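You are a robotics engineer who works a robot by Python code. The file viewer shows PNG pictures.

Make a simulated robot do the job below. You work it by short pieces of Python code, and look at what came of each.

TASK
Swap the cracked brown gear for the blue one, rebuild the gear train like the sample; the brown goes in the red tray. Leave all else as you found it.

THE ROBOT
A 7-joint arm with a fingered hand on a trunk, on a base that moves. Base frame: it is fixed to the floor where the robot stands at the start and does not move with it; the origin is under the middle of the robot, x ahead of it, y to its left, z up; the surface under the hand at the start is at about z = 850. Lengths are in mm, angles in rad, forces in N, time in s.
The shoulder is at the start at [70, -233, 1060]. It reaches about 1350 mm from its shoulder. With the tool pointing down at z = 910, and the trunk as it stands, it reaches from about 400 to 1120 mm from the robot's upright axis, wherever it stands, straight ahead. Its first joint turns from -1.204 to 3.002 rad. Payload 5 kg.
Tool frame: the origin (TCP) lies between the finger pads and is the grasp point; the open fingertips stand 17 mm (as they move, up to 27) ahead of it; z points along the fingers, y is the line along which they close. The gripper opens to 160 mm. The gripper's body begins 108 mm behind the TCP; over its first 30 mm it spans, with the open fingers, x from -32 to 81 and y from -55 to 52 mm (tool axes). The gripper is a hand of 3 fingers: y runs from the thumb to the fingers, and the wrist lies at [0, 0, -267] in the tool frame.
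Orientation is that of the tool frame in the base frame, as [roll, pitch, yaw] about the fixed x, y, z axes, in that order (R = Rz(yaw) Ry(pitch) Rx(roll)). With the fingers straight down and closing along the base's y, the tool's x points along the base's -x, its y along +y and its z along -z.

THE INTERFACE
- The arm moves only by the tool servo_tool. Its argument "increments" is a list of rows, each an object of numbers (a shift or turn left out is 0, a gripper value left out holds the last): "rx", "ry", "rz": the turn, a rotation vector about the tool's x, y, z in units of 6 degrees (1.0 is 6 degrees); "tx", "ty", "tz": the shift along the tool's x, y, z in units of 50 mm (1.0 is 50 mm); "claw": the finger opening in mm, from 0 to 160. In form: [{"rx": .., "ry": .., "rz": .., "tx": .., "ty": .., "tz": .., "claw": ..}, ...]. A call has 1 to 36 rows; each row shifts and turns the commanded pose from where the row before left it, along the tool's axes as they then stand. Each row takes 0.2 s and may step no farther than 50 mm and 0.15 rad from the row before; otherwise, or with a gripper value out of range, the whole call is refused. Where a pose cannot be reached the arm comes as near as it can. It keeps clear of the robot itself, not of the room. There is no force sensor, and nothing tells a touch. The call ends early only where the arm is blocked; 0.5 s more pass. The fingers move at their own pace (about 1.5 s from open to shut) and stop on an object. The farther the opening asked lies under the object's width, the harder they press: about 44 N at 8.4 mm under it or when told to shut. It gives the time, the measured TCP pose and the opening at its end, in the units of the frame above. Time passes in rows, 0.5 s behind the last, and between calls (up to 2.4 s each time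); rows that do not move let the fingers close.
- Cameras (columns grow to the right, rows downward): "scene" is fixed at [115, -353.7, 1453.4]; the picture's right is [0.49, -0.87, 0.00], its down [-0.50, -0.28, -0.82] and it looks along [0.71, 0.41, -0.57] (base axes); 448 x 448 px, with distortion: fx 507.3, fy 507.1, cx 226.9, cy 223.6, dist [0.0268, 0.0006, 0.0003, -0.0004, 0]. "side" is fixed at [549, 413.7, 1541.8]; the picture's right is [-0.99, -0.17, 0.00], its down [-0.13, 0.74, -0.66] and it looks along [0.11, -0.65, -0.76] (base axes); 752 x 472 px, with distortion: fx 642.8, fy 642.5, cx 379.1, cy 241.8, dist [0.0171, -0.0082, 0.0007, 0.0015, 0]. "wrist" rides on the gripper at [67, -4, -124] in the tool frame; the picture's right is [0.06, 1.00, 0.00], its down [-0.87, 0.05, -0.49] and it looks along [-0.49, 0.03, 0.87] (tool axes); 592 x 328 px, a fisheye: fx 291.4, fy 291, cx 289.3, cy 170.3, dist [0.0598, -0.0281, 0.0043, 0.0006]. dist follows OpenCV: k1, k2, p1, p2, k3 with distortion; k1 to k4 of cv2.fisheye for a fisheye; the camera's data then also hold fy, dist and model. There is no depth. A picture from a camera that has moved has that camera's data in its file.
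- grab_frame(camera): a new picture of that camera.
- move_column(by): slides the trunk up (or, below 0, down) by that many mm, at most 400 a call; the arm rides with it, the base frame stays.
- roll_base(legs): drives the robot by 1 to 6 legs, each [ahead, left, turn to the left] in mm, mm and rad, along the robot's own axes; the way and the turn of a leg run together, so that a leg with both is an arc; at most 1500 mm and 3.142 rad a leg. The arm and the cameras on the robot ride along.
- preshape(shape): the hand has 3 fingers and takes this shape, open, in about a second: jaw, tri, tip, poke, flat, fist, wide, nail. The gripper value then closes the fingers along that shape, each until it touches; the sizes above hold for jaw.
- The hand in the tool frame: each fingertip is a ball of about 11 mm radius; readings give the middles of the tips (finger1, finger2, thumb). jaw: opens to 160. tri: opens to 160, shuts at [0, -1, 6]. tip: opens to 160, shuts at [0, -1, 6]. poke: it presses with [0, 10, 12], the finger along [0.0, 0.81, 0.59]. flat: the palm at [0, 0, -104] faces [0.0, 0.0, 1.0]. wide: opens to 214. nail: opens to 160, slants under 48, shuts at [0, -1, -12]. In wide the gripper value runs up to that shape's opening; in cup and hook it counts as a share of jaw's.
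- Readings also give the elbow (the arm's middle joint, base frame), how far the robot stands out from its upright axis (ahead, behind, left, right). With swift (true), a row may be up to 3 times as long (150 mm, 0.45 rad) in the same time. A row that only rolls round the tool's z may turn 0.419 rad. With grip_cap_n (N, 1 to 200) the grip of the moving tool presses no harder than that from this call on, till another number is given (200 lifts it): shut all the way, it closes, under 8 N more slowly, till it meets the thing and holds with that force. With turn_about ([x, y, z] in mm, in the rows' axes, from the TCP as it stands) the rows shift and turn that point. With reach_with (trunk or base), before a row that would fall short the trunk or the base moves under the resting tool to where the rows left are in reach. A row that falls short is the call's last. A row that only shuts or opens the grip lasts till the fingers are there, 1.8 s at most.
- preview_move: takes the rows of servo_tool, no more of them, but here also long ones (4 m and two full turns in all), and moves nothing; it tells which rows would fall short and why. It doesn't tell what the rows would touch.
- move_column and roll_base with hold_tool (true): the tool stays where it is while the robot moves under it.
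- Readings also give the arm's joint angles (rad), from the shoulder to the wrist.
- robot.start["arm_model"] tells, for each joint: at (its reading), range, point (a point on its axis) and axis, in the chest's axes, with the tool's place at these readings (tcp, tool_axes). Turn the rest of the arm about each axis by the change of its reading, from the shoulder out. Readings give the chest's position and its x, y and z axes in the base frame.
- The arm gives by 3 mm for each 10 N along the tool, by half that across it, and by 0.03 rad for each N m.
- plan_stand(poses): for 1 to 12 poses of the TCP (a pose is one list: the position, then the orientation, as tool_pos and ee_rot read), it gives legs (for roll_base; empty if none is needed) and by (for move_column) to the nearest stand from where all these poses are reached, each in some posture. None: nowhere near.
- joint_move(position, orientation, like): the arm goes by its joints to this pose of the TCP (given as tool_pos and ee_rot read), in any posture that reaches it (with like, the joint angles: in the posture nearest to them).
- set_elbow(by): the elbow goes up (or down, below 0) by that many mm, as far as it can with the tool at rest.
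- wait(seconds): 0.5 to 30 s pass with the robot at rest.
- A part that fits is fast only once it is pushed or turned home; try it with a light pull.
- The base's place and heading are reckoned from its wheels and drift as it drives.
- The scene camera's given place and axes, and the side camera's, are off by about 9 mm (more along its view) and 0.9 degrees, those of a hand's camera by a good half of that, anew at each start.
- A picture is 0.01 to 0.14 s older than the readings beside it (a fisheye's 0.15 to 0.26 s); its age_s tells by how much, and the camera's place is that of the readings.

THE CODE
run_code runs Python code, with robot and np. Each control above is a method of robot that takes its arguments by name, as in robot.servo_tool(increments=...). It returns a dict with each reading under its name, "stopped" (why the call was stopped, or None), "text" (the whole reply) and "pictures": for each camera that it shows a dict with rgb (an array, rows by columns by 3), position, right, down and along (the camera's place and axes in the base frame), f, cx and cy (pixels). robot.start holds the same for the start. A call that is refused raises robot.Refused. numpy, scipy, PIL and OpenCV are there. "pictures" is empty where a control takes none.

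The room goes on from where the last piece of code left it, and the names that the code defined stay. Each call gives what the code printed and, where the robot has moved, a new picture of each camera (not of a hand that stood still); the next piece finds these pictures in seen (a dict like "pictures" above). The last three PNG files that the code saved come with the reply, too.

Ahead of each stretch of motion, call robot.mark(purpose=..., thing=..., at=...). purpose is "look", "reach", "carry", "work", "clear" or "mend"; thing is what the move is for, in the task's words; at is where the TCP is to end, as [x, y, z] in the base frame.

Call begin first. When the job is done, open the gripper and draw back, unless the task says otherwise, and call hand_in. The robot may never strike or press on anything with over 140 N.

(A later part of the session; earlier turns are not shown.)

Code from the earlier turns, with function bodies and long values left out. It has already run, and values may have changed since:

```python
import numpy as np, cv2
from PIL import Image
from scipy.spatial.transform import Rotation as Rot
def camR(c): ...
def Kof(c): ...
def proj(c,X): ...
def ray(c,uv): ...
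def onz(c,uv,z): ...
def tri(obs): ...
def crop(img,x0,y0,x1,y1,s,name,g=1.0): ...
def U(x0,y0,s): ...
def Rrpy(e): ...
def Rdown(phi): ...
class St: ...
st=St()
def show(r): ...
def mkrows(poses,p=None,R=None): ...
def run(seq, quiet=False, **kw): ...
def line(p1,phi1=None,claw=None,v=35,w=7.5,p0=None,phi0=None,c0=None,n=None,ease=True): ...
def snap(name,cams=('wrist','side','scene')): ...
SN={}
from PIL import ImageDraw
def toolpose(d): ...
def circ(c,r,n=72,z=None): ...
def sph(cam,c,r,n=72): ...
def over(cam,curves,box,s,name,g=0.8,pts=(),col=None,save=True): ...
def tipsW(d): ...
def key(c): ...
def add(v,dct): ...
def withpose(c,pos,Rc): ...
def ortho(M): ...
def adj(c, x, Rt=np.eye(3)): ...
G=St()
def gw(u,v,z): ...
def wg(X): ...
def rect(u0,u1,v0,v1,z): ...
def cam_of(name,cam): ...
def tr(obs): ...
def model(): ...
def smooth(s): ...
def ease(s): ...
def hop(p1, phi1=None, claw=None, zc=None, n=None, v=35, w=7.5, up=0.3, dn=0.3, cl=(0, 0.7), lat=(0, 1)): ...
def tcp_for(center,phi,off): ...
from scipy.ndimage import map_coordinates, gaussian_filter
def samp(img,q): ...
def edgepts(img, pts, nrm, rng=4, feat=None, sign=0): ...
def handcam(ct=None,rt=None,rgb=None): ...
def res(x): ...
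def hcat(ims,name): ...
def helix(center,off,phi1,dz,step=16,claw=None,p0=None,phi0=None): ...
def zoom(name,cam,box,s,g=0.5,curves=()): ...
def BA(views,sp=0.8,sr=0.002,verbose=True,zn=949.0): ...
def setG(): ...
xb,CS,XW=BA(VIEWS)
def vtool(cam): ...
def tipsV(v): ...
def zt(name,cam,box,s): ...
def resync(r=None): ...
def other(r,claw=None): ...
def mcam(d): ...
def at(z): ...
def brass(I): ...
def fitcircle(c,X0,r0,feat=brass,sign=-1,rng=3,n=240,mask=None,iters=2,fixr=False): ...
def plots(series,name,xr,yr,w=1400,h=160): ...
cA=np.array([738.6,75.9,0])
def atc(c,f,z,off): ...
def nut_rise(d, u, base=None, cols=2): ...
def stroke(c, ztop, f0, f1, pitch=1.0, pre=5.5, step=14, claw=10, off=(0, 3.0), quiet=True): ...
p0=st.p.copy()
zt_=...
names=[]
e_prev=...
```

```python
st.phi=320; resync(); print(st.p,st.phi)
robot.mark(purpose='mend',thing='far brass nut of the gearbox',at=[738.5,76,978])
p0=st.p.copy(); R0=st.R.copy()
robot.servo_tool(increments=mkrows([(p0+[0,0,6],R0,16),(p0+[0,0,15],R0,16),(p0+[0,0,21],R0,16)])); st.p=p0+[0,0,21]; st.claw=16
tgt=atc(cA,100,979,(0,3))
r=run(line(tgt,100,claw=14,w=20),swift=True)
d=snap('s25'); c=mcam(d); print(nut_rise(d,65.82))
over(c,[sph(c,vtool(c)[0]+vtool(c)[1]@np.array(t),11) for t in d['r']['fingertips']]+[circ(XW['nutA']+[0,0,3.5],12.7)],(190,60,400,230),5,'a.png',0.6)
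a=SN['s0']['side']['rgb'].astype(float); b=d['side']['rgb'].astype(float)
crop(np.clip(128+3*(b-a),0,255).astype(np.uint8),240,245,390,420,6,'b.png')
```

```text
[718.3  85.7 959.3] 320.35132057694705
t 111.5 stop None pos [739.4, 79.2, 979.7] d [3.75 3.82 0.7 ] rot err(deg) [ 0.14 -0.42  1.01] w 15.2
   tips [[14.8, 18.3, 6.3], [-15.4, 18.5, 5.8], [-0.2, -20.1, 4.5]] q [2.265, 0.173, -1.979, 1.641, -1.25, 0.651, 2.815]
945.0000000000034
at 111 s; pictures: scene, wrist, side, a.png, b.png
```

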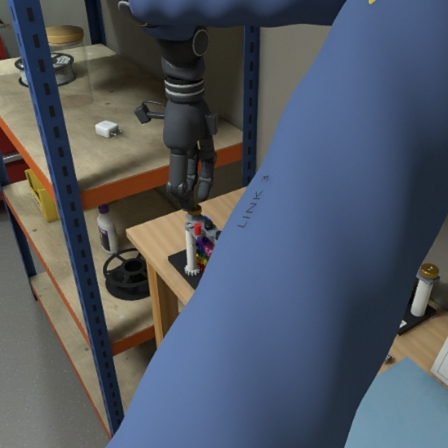

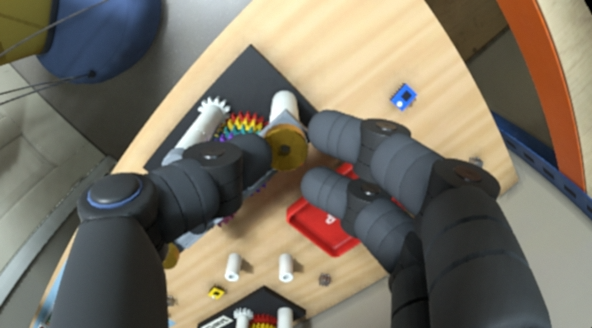

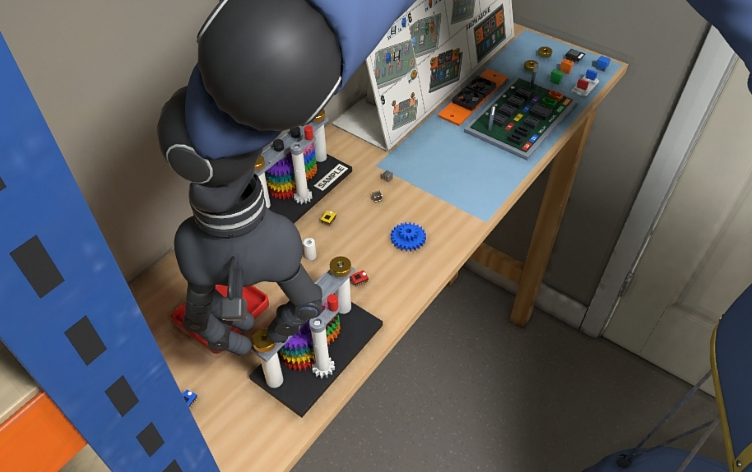

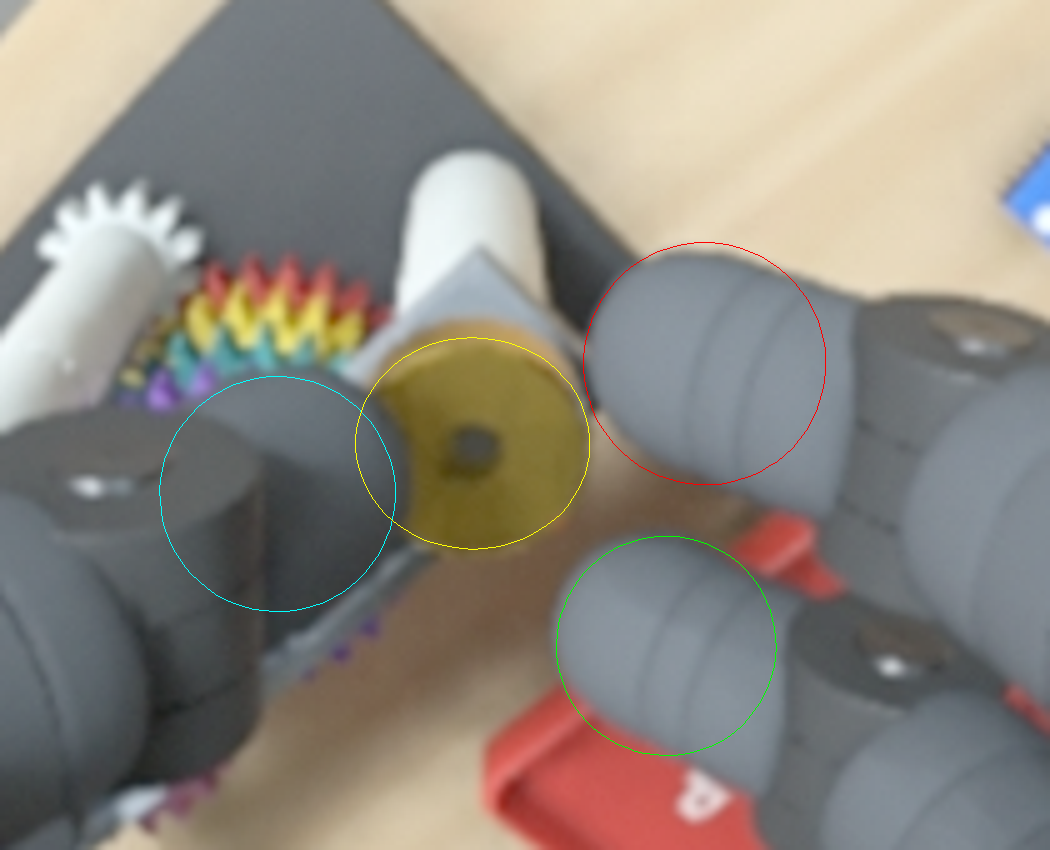

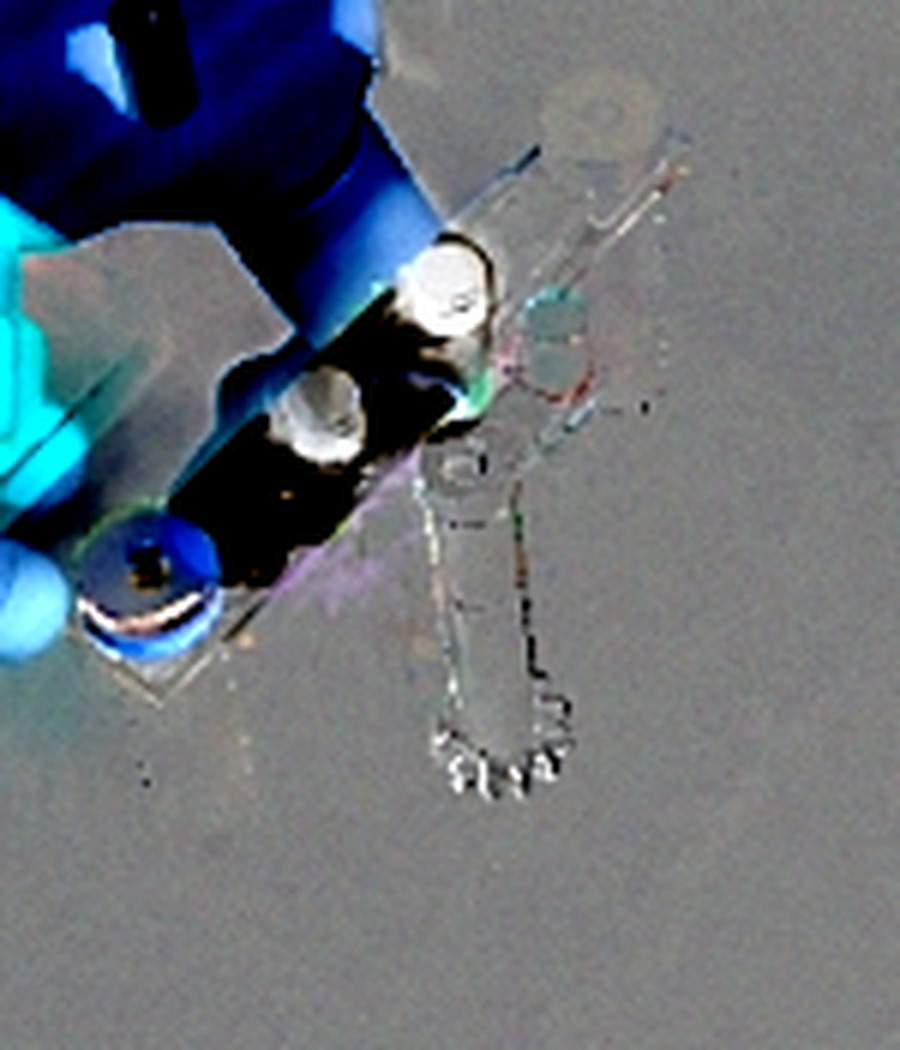

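```python
d=SN['s25']; c=mcam(d); X=onz(c,U(190,60,5)(476,452),952.9); pv,Rv=vtool(c); pv=pv+(XW['nutA']-X)*[1,1,0]; print(pv,X)
print(np.degrees(Rot.from_matrix(Rv@st.R.T).as_rotvec()))
Rr=Rrpy(d['r']['ee_rot']); st.p=np.array([(pv[0]*2+739.4)/3,(pv[1]*2+79.2)/3,979.7]); st.R=ortho(Rr+Rv); st.phi=101
ZSAFE=963.0
def wgrip(h):
    # opening at which the pads first touch the nut's rim, ball centre h above its top
    rr=11.7+np.sqrt(max(144-max(h+1,0)**2,0)); rt=11.7+np.sqrt(max(169-max(h+2,0)**2,0))
    yf=np.sqrt(max(rr*rr-225,0)); w=yf+rt-23
    return w,w/2+11-yf
for h in (0,2,4,5,6,7,8): print(h,wgrip(h))
def stroke2(c,ztop,f0,f1,under=4.0,pitch=0.95,step=11,lift=0.0):
    z=max(ZSAFE,ztop+6.0); w,yn=wgrip(z-6-ztop); off=(0,yn); wo=w+9; zup=z+3
    seq=[]; p0=st.p.copy()
    if st.claw<wo-3 and p0[2]<zup+5: seq.append((p0,st.phi,wo))
    n=max(3,int(np.ceil(abs(f0-st.phi)/22*1.25)))
    for s in np.arange(1,n+1)/n:
        f=st.phi+(f0-st.phi)*ease(s); zz=p0[2]+(zup-p0[2])*min(1,s*4) if p0[2]<zup else p0[2]+(zup-p0[2])*s
        seq.append((atc(c,f,zz,off),f,wo))
    seq+=[(atc(c,f0,z,off),f0,wo),(atc(c,f0,z,off),f0,w-under)]
    r=run(seq,quiet=True,swift=True)
    if r['stopped']: return r
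    print('grip: asked %.1f'%(w-under),'w',r['width'],'d',np.array(r['tool_pos'])-st.p,r['fingertips'])
    return run(helix(c,off,f1,pitch*(f1-f0)/360+lift,step=step),swift=True)
robot.mark(purpose='work',thing='far brass nut of the gearbox',at=[738.5,76,963])
r=stroke2(cA,952.9,100,440)
d=snap('a3'); print(nut_rise(d,65.82)); c=mcam(d)
over(c,[sph(c,vtool(c)[0]+vtool(c)[1]@np.array(t),11) for t in d['r']['fingertips']]+[circ(XW['nutA']+[0,0,4.8],12.7)],(225,90,365,230),5,'a.png',0.6)
```

```text
[738.75  81.18 979.34] [738.97  75.64 952.9 ]
[ 0.1  -0.48  0.99]
0 (np.float64(19.840404110754484), np.float64(2.6250305232878866))
2 (np.float64(18.92354413270924), np.float64(2.6075448104983607))
4 (np.float64(17.148645577515133), np.float64(2.6582398059132295))
5 (np.float64(15.873881885572132), np.float64(2.717510207317254))
6 (np.float64(14.27551846384089), np.float64(2.8091915340391527))
7 (np.float64(12.264835280714472), np.float64(2.9484138792896193))
8 (np.float64(9.680287186390665), np.float64(3.166480269722742))
grip: asked 13.0 w 14.7 d [-0.68 -1.44  3.1 ] [[15.0, 14.0, 4.8], [-15.0, 14.1, 5.5], [-0.4, -10.0, -1.1]]
t 121.0 stop None pos [737.0, 76.2, 967.6] d [ 0.79 -0.86  3.74] rot err(deg) [-0.22 -0.19  0.17] w 11.5
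   tips [[14.7, 16.1, 6.0], [-15.3, 14.8, 6.8], [0.4, -12.2, 2.0]] q [2.471, 0.058, -2.318, 1.709, -0.785, 0.799, -2.632]
t 121.9 stop None pos [735.9, 75.7, 968.3] d [-0.08 -0.66  4.4 ] rot err(deg) [-0.1  -0.25  0.04] w 10.8
   tips [[15.3, 14.4, 5.6], [-15.2, 14.7, 7.0], [0.4, -12.2, 2.0]] q [2.496, 0.04, -2.36, 1.716, -0.721, 0.815, -2.88]
945.3000000000035
at 122 s; pictures: scene, wrist, side, a.png
```

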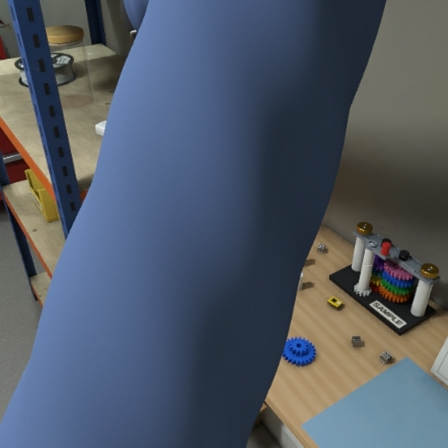

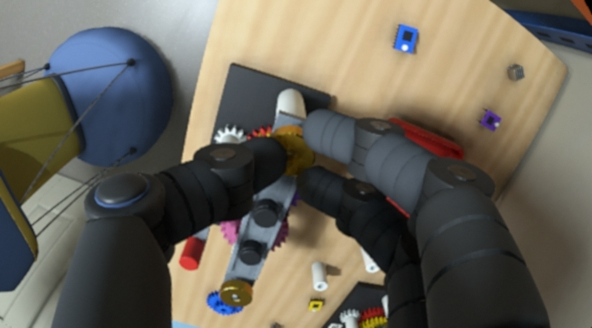

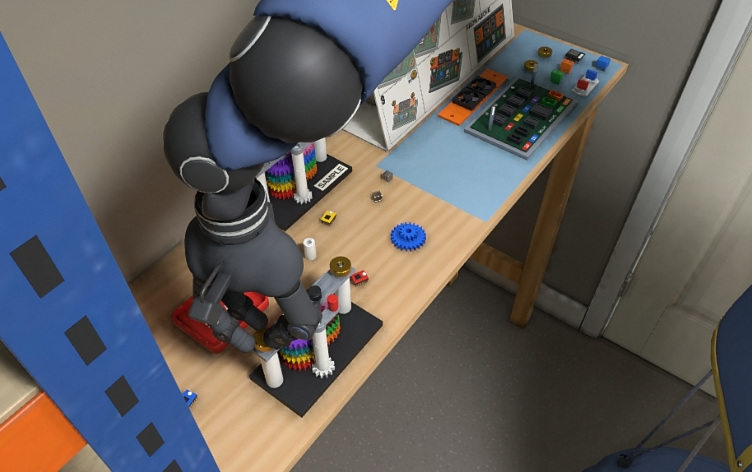

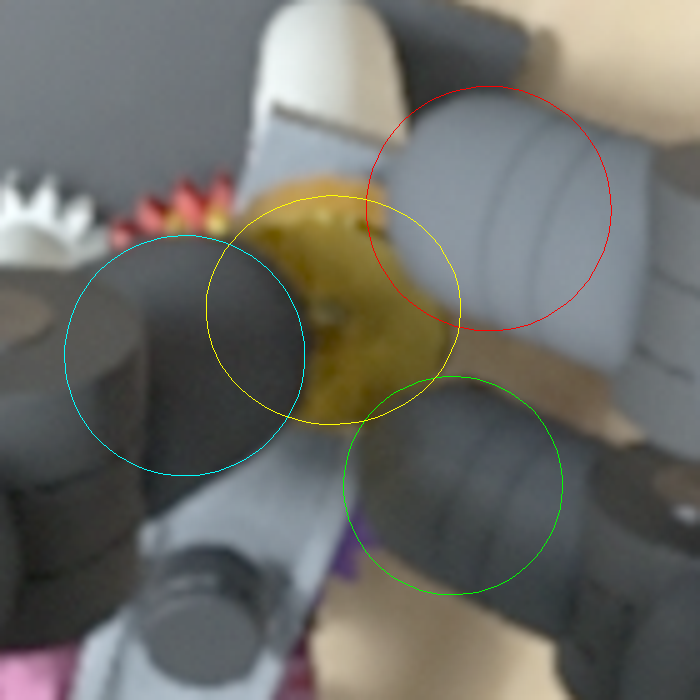

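```python
p0=st.p.copy()
r=run([(p0+[0,0,1],st.phi,22),(p0+[0,0,2],st.phi,29),(p0+[0,0,2],st.phi,29)])
d=snap('s26'); print([round(nut_rise(SN[n],65.82),2) for n in ['s23','a0','a1','s25','a3','s26']])
hcat([zoom(n,'side',(248,318,282,362),9,0.7) for n in ['a1','s25','a3','s26']],'c.png')
c=mcam(d)
over(c,[circ(XW['nutA']+[0,0,4.3],12.7)],(225,90,365,230),6,'a.png',0.6)
```

```text
t 123.8 stop None pos [737.4, 75.1, 965.8] d [ 1.42 -1.26 -0.1 ] rot err(deg) [-0.16 -0.24  0.16] w 30.4
   tips [[15.1, 24.8, 6.7], [-14.9, 25.4, 6.5], [-0.1, -26.3, 5.1]] q [2.494, 0.04, -2.361, 1.717, -0.719, 0.812, -2.882]
[np.float64(942.4), np.float64(943.3), np.float64(944.1), np.float64(945.0), np.float64(945.3), np.float64(945.1)]
at 124 s; pictures: scene, wrist, side, c.png, a.png
```

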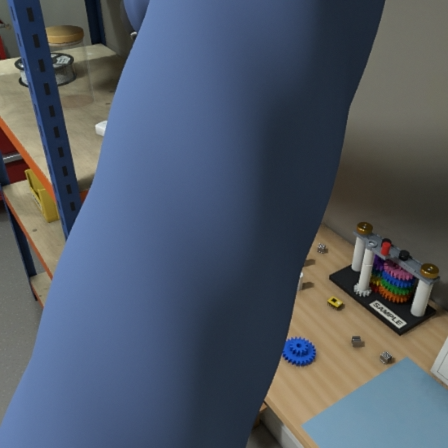

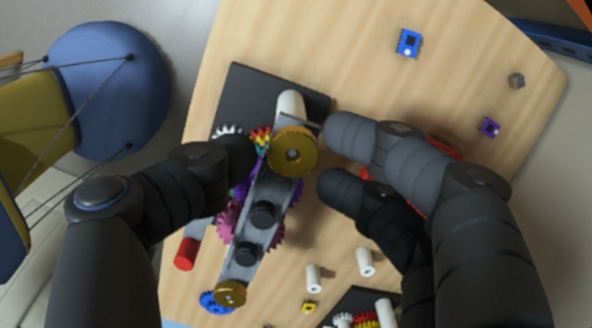

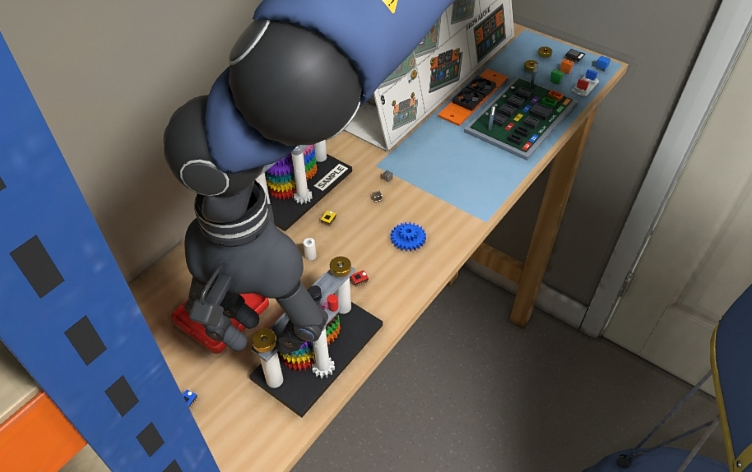

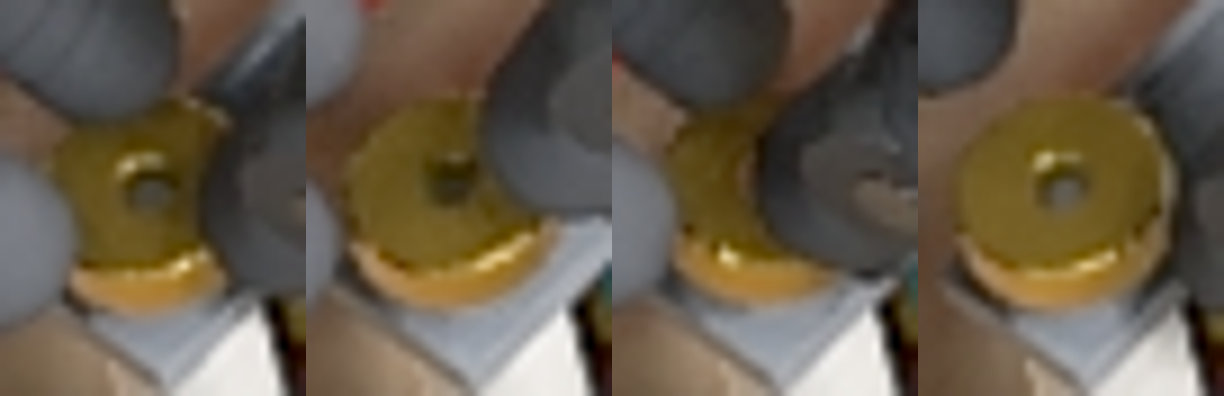

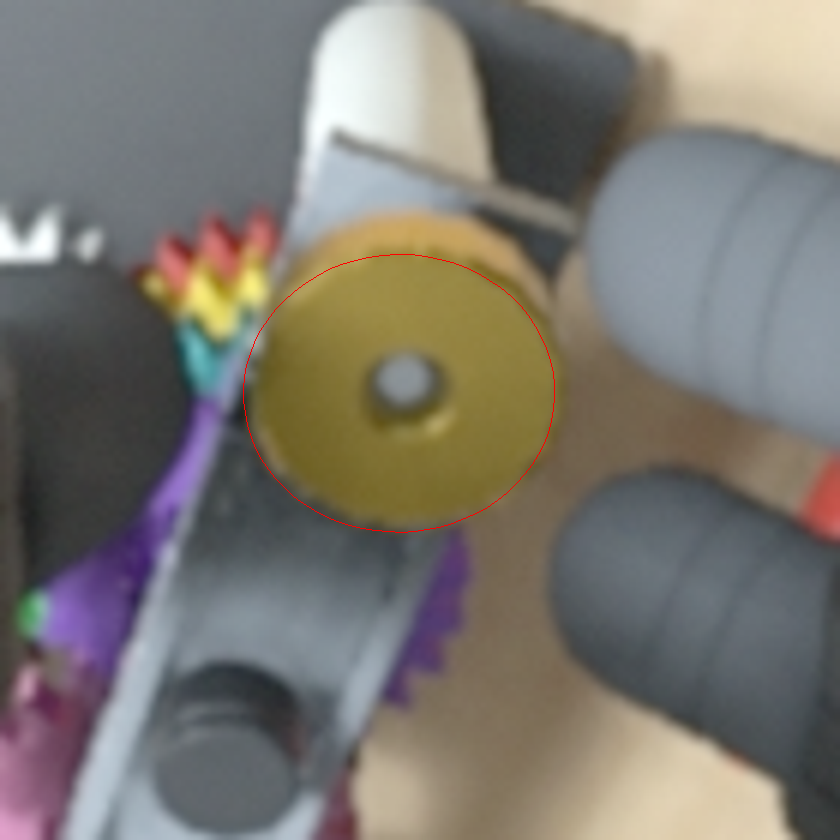

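```python
def ortho_map(c,u0,u1,v0,v1,z,res=0.5):
    us=np.arange(u0,u1,res); vs=np.arange(v0,v1,res); Uu,Vv=np.meshgrid(us,vs)
    X=G.o+Uu.reshape(-1,1)*G.u+Vv.reshape(-1,1)*G.v+[0,0,z]
    q=proj(c,X).reshape(len(vs),len(us),2).astype(np.float32)
    return cv2.remap(c['rgb'],q[...,0],q[...,1],cv2.INTER_CUBIC)[::-1]   # u right, v up
def gridmap(c,name,z=850,u0=-380,u1=220,v0=-280,v1=120,res=0.5):
    im=Image.fromarray(ortho_map(c,u0,u1,v0,v1,z,res)); dr=ImageDraw.Draw(im)
    for u in range(-350,u1,50): dr.line([(u-u0)/res,0,(u-u0)/res,im.height],fill=(0,0,0)); dr.text(((u-u0)/res+2,2),str(u),fill=(255,255,0))
    for v in range(-250,v1,50): dr.line([0,(v1-v)/res,im.width,(v1-v)/res],fill=(0,0,0)); dr.text((2,(v1-v)/res+2),str(v),fill=(255,255,0))
    im.save(name)
gridmap(cam_of('s2','wrist'),'a.png'); gridmap(cam_of('s0','side'),'b.png')
```

```text
at 124 s; pictures: a.png, b.png
```

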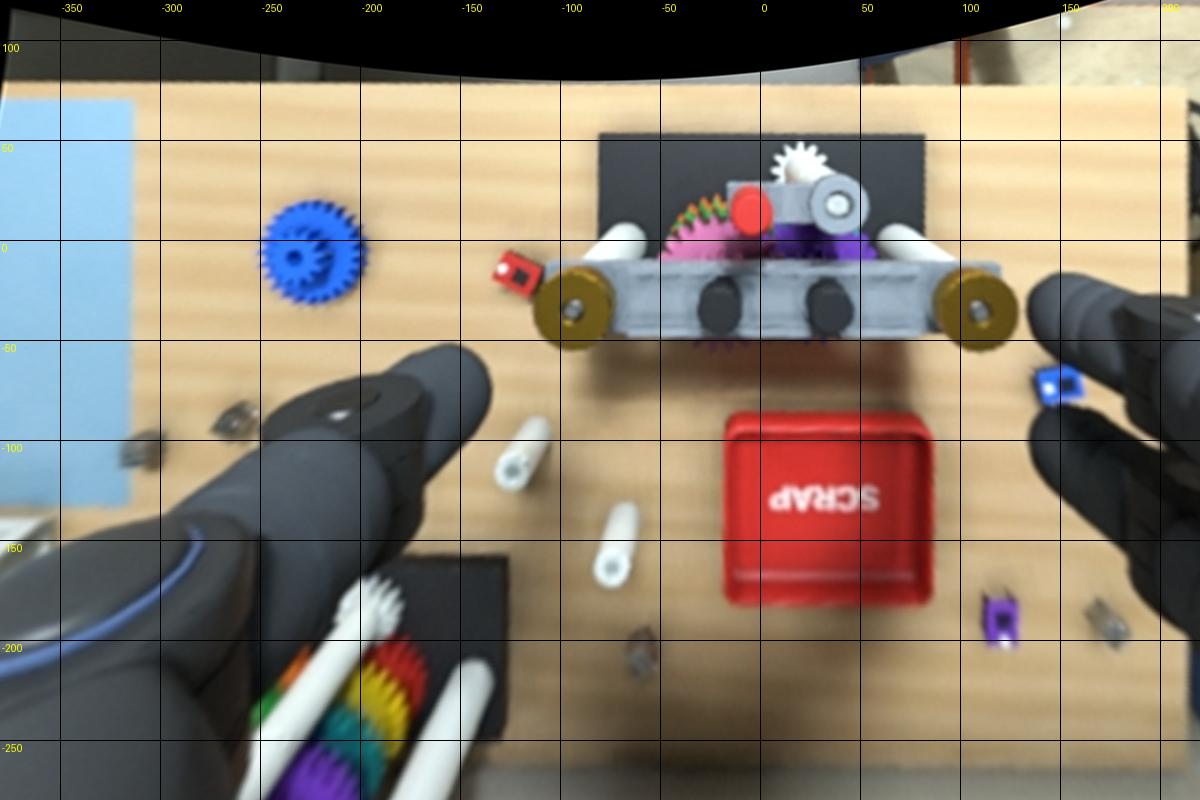

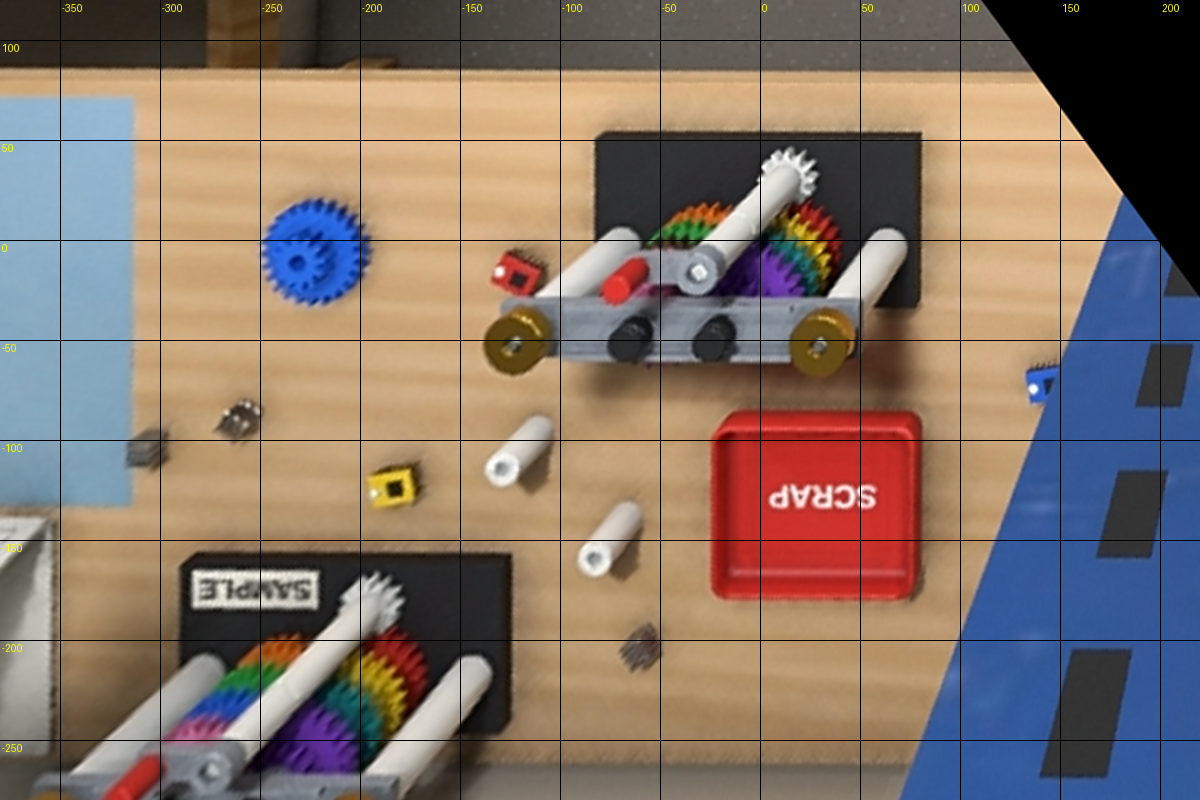

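```python
def vline(c,uv):
    d=ray(c,uv)[0]; return c['position'][:2],d[:2]/np.linalg.norm(d[:2])
def isect(l1,l2):
    t=np.linalg.solve(np.stack([l1[1],-l2[1]],1),l2[0]-l1[0]); return l1[0]+t[0]*l1[1]
p=isect(vline(CS['side'],(130,285)),vline(CS['scene'],(80,205))); print('post',p,wg(np.r_[p,0]))
p=isect(vline(CS['s11'],(450,28)),vline(CS['scene'],(80,205))); print('post',p,wg(np.r_[p,0]))
up=wg(np.r_[p,0])[0]
for uv in [(80,193),(240,148),(85,210),(240,162)]:
    dd=ray(CS['scene'],uv)[0]; t=(up-wg(CS['scene']['position'])[0])/(dd@G.u); print(wg(CS['scene']['position']+t*dd))
```

```text
post [674.2  289.41] [227.39 153.66   0.  ]
post [676.77 292.36] [231.18 152.69   0.  ]
[231.18 148.14 949.88]
[ 231.18 -214.5   939.46]
[231.18 145.39 910.84]
[ 231.18 -214.78  904.72]
at 124 s; pictures: none, as the robot has not moved
```

```python
def intool(d,uv,z,c=None):
    # place of a point at height z, in the tool frame, from the wrist picture
    c=c or mcam(d); p,R=vtool(c); return R.T@(onz(c,uv,z)-p)
d=SN['s26']; q=intool(d,U(225,90,6)(406,391),953); print(q, vtool(mcam(d))[0])
robot.mark(purpose='reach',thing='far brass nut of the gearbox',at=[736,76,959])
tgt=st.p+st.R@np.array([q[0]*0.7,(q[1]-2.6)*0.7,0]); tgt[2]=959.0
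r=run([((st.p+tgt)/2,st.phi,27),(tgt,st.phi,27),(tgt,st.phi,16.5)],grip_cap_n=12)
robot.mark(purpose='carry',thing='far brass nut of the gearbox',at=[float(v) for v in gw(122,20,871)])
r=run([(tgt+[0,0,k],st.phi,None) for k in (1.5,4,7)])
d=snap('s27'); print(nut_rise(d,65.82)); c=mcam(d)
over(c,[sph(c,vtool(c)[0]+vtool(c)[1]@np.array(t),11) for t in d['r']['fingertips']],(225,90,365,230),5,'a.png',0.6)
hcat([zoom(n,'side',(243,308,287,362),9,0.7) for n in ['s26','s27']],'c.png')
```

```text
[-0.33  2.07 11.53] [737.14  77.18 964.52]
t 125.5 stop None pos [735.6, 74.7, 956.6] d [ 0.03 -1.5  -2.4 ] rot err(deg) [-0.16 -0.24  0.16] w 20.7
   tips [[15.2, 19.0, 5.6], [-15.4, 18.0, 5.1], [0.4, -20.0, 3.5]] q [2.487, 0.042, -2.361, 1.724, -0.717, 0.798, -2.876]
t 126.6 stop None pos [736.0, 75.0, 965.9] d [ 0.43 -1.2  -0.1 ] rot err(deg) [-0.16 -0.24  0.16] w 20.7
   tips [[15.2, 19.0, 5.6], [-15.4, 18.0, 5.1], [0.4, -20.0, 3.5]] q [2.496, 0.042, -2.36, 1.721, -0.721, 0.81, -2.88]
953.4000000000053
at 127 s; pictures: scene, wrist, side, a.png, c.png
```

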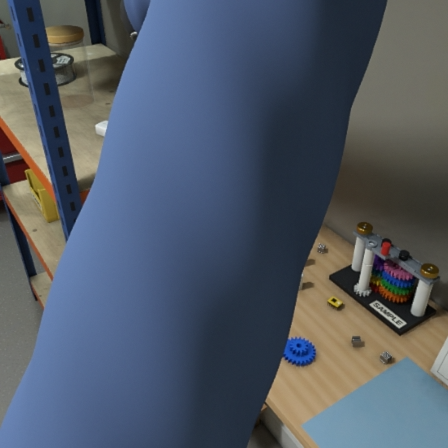

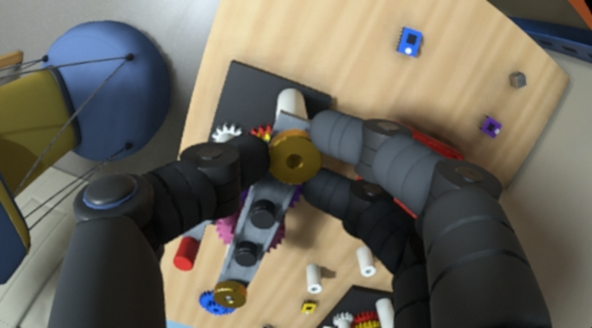

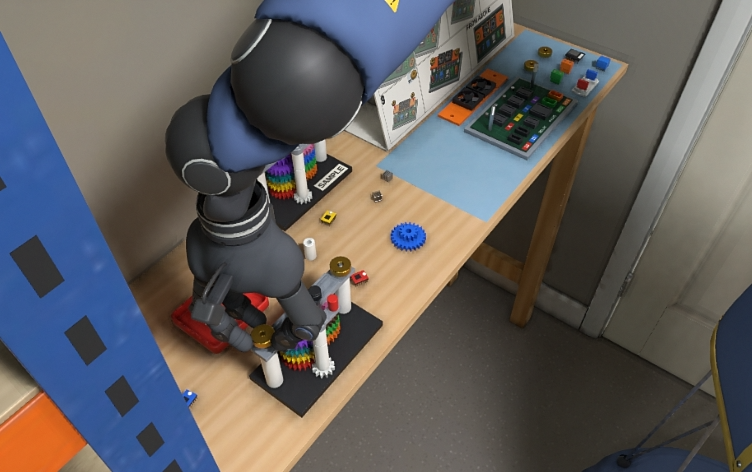

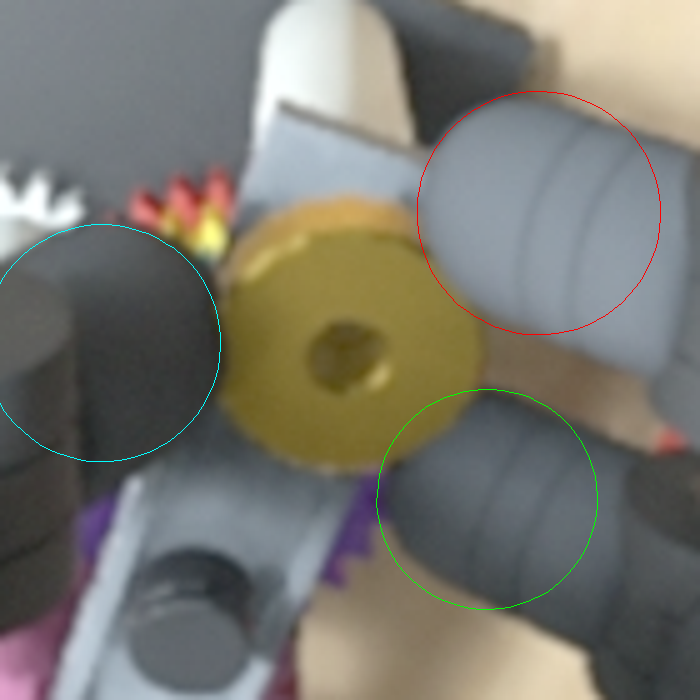

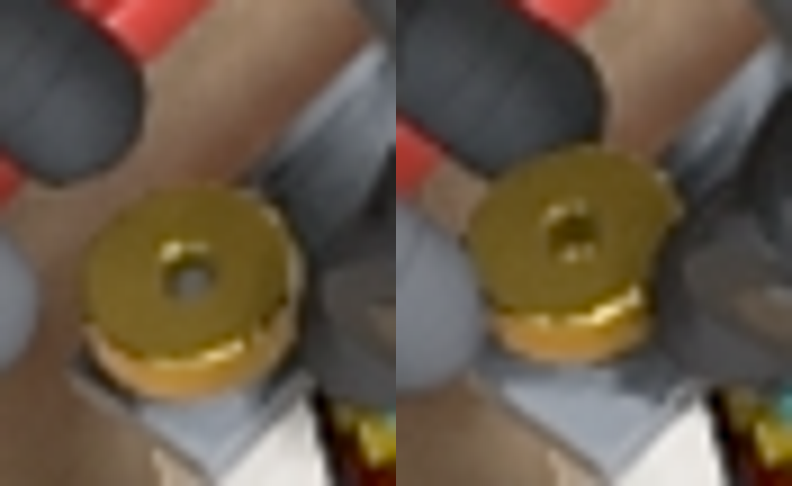

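```python
PA=gw(124,20,0)
p0=st.p.copy(); tgt=atc(PA,440,876,(0,2.3))
seq=[(p0+[0,0,7],440,None),(p0+[0,0,15],440,None)]
mid=tgt.copy(); mid[2]=965
seq+=line(mid,440,p0=p0+[0,0,15],n=4)[:-1]+line(tgt,440,p0=mid,n=6)
r=run(seq)
d=snap('s28'); c=mcam(d)
over(c,[sph(c,vtool(c)[0]+vtool(c)[1]@np.array(t),11) for t in d['r']['fingertips']],(225,90,365,230),5,'a.png',0.6)
q=proj(CS['side'],gw(124,20,860))[0].astype(int); hcat([zoom('s28','side',(q[0]-50,q[1]-60,q[0]+70,min(472,q[1]+40)),8,0.7)],'c.png')
```

```text
t 129.2 stop None pos [744.6, 134.6, 873.9] d [-0.04 -2.67 -2.1 ] rot err(deg) [-0.16 -0.24  0.16] w 20.7
   tips [[15.2, 19.0, 5.6], [-15.4, 18.0, 5.1], [0.4, -20.0, 3.5]] q [2.361, -0.049, -2.34, 1.674, -0.698, 0.707, -2.81]
at 129 s; pictures: scene, wrist, side, a.png, c.png
```

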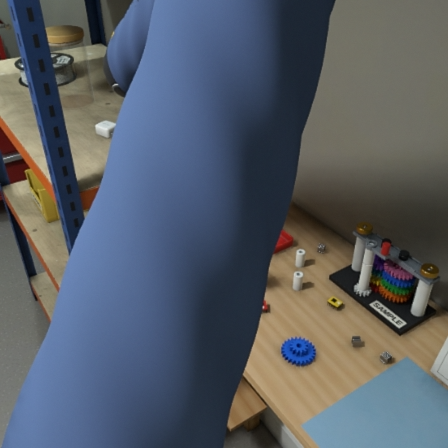

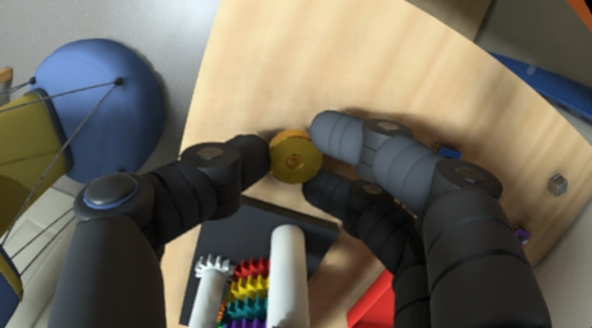

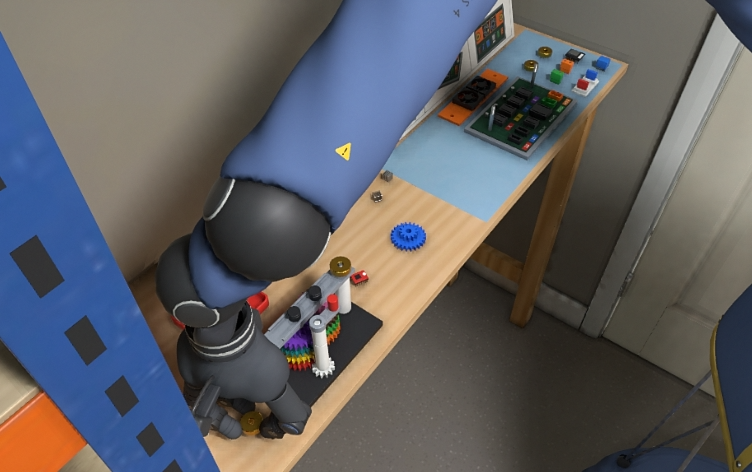

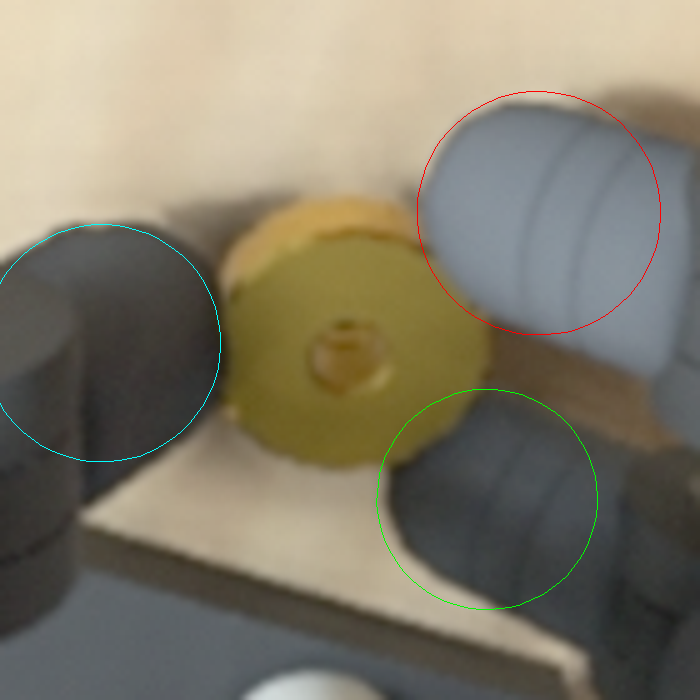

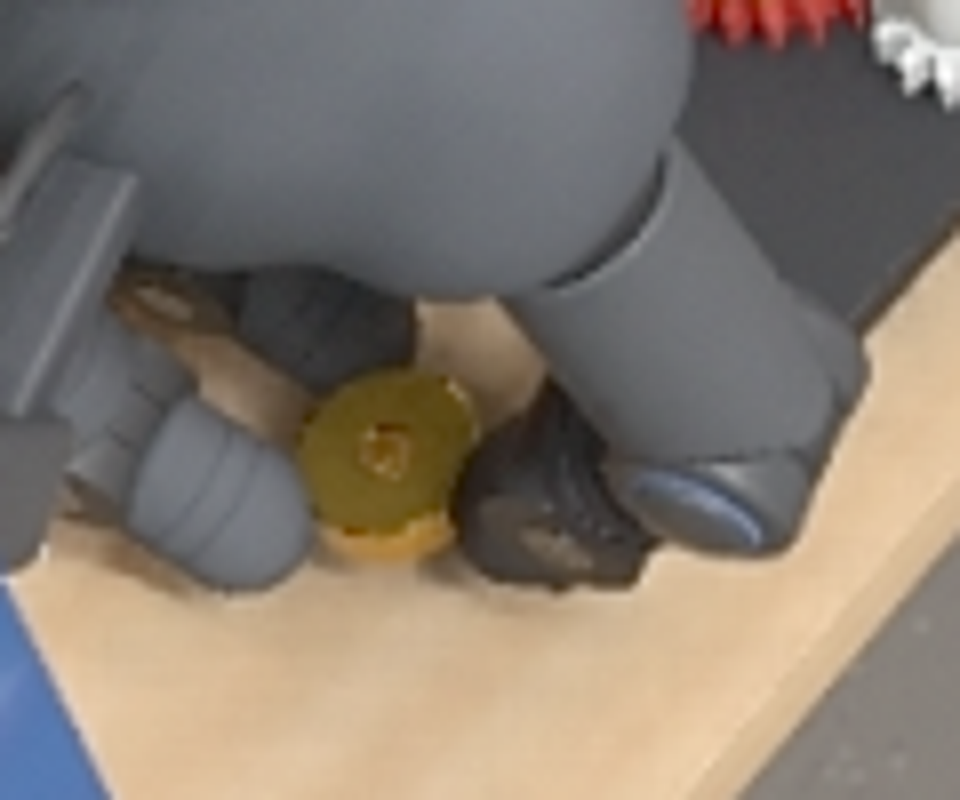

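```python
p0=st.p.copy()
r=run([(p0-[0,0,3],440,None),(p0-[0,0,5.5],440,None)])
zt_touch=r['tool_pos'][2]
robot.mark(purpose='clear',thing='far brass nut of the gearbox',at=[float(v) for v in p0+[0,0,20]])
r=run([(p0-[0,0,5],440,28),(p0+[0,0,3],440,29),(p0+[0,0,16],440,29)],grip_cap_n=200)
d=snap('s29'); c=mcam(d)
over(c,[circ(gw(124,20,863.5),12.7)],(225,70,365,210),5,'a.png',0.6)
q=proj(CS['side'],gw(124,20,860))[0].astype(int); hcat([zoom('s29','side',(q[0]-50,q[1]-60,q[0]+70,min(472,q[1]+40)),8,0.7)],'c.png')
```

```text
t 129.8 stop None pos [745.3, 135.1, 868.7] d [ 0.66 -2.17 -1.8 ] rot err(deg) [-0.16 -0.24  0.16] w 20.7
   tips [[15.2, 19.0, 5.6], [-15.4, 18.0, 5.1], [0.4, -20.0, 3.5]] q [2.354, -0.051, -2.342, 1.67, -0.696, 0.702, -2.812]
t 131.5 stop None pos [746.0, 137.3, 891.1] d [ 1.36  0.03 -0.9 ] rot err(deg) [-0.1  -0.25  0.16] w 29.4
   tips [[14.6, 24.3, 5.7], [-14.7, 23.8, 6.5], [0.5, -25.9, 3.8]] q [2.379, -0.047, -2.335, 1.663, -0.703, 0.733, -2.819]
at 132 s; pictures: scene, wrist, side, a.png, c.png
```

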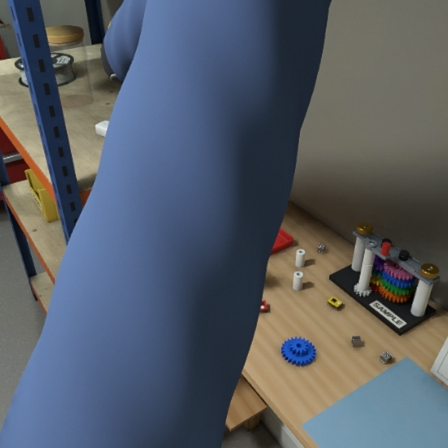

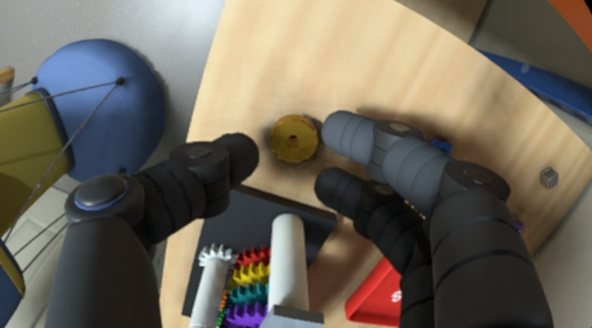

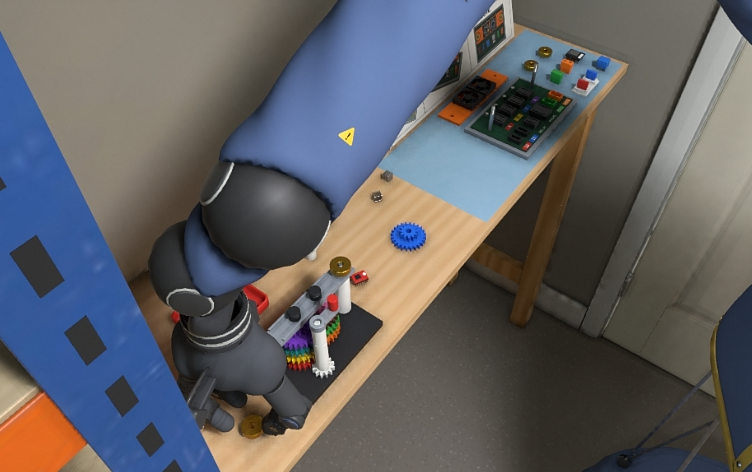

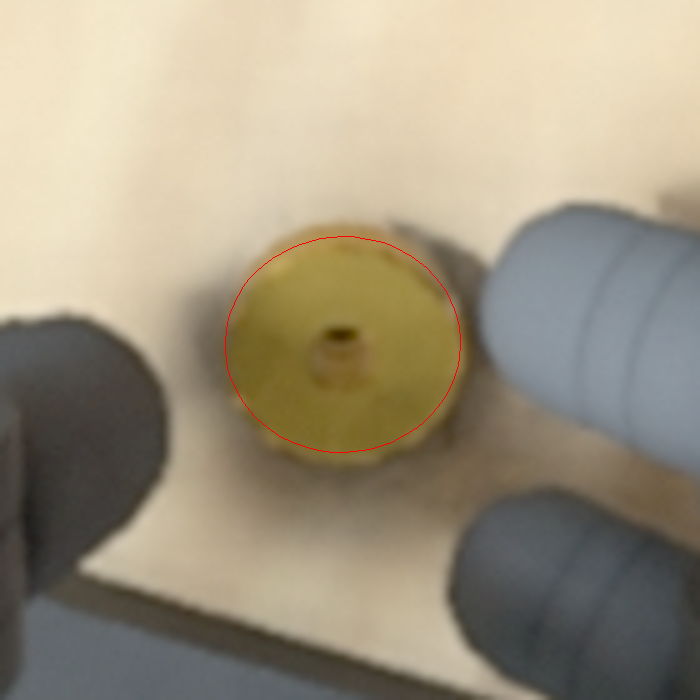

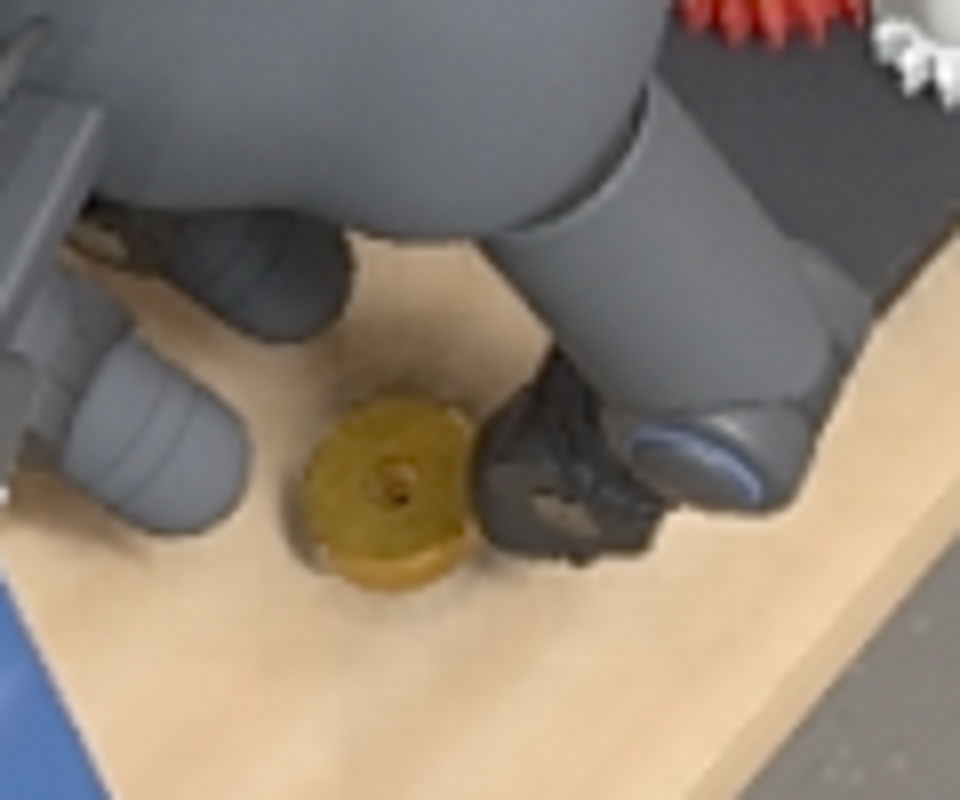

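```python
st.p[2]-=1.1
cB=gw(-65.82,0,0)
robot.mark(purpose='reach',thing='near brass nut of the gearbox',at=[float(cB[0]),float(cB[1]),964])
p0=st.p.copy(); tgt=atc(cB,100,977,(0,3.3))
seq=[(p0+[0,0,z],440,cw) for z,cw in ((20,25),(52,20),(85,15))]
pm=p0+[0,0,85]; n=19
for s in np.arange(1,n+1)/n:
    k=ease(s); p=pm+(tgt-pm)*smooth(s*1.08-0.05); p[2]=pm[2]+(1008-pm[2])*ease(s/0.15)+(tgt[2]-1008)*smooth((s-0.8)/0.2)
    seq.append((p,440+(100-440)*k,7))
seq.append((tgt,100,7))
print(robot.preview_move(increments=mkrows([(p,Rdown(f),c_) for p,f,c_ in seq]))['text'])
r=run(seq,swift=True); print(r['text'])
d=snap('b0'); c=mcam(d); print(nut_rise(d,-65.82),vtool(c)[0])
over(c,[sph(c,vtool(c)[0]+vtool(c)[1]@np.array(t),11) for t in d['r']['fingertips']]+[circ(XW['nutB'],12.7)],(200,70,400,230),5,'a.png',0.6)
```

```text
every row is in reach
fingertips at the last pose, as now bent (base frame): [[699.0, -25.0, 971.0], [703.0, -55.0, 971.0], [651.0, -49.0, 973.0]]
t 136.4 stop None pos [677.1, -44.1, 977.3] d [ 1.15 -1.94  0.3 ] rot err(deg) [0.03 0.16 0.04] w 6.7
   tips [[14.7, 13.7, 6.3], [-14.6, 13.0, 5.6], [0.7, -15.6, 5.0]] q [2.332, 0.403, -2.002, 1.911, -1.241, 0.614, 2.857]
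clock: 136.4
tool_pos: [677.1, -44.1, 977.3]
ee_rot: [-3.139, -0.001, 1.746]
width: 6.7
shape: jaw
fingertips: [[14.7, 13.7, 6.3], [-14.6, 13.0, 5.6], [0.7, -15.6, 5.0]]
joint angles: [2.332, 0.403, -2.002, 1.911, -1.241, 0.614, 2.857]
elbow: [464.1, -423.0, 1415.0]
joints allow a turn about the tool's z of: [0.175, -5.934]
trunk travel left (down, up): [-450.0, 490.0]
robot x, y, heading: [-2.1, -1.3, 0.002]
stands out: [748.0, 280.0, 280.0, 514.0]
chest position: [2.4, -2.6, 1060.7]
chest axes: [[1.0, 0.0013, -0.0042], [-0.0013, 1.0, 0.0027], [0.0042, -0.0027, 1.0]]
940.5000000000024 [678.4  -43.1  976.85]
at 136 s; pictures: scene, wrist, side, a.png
```

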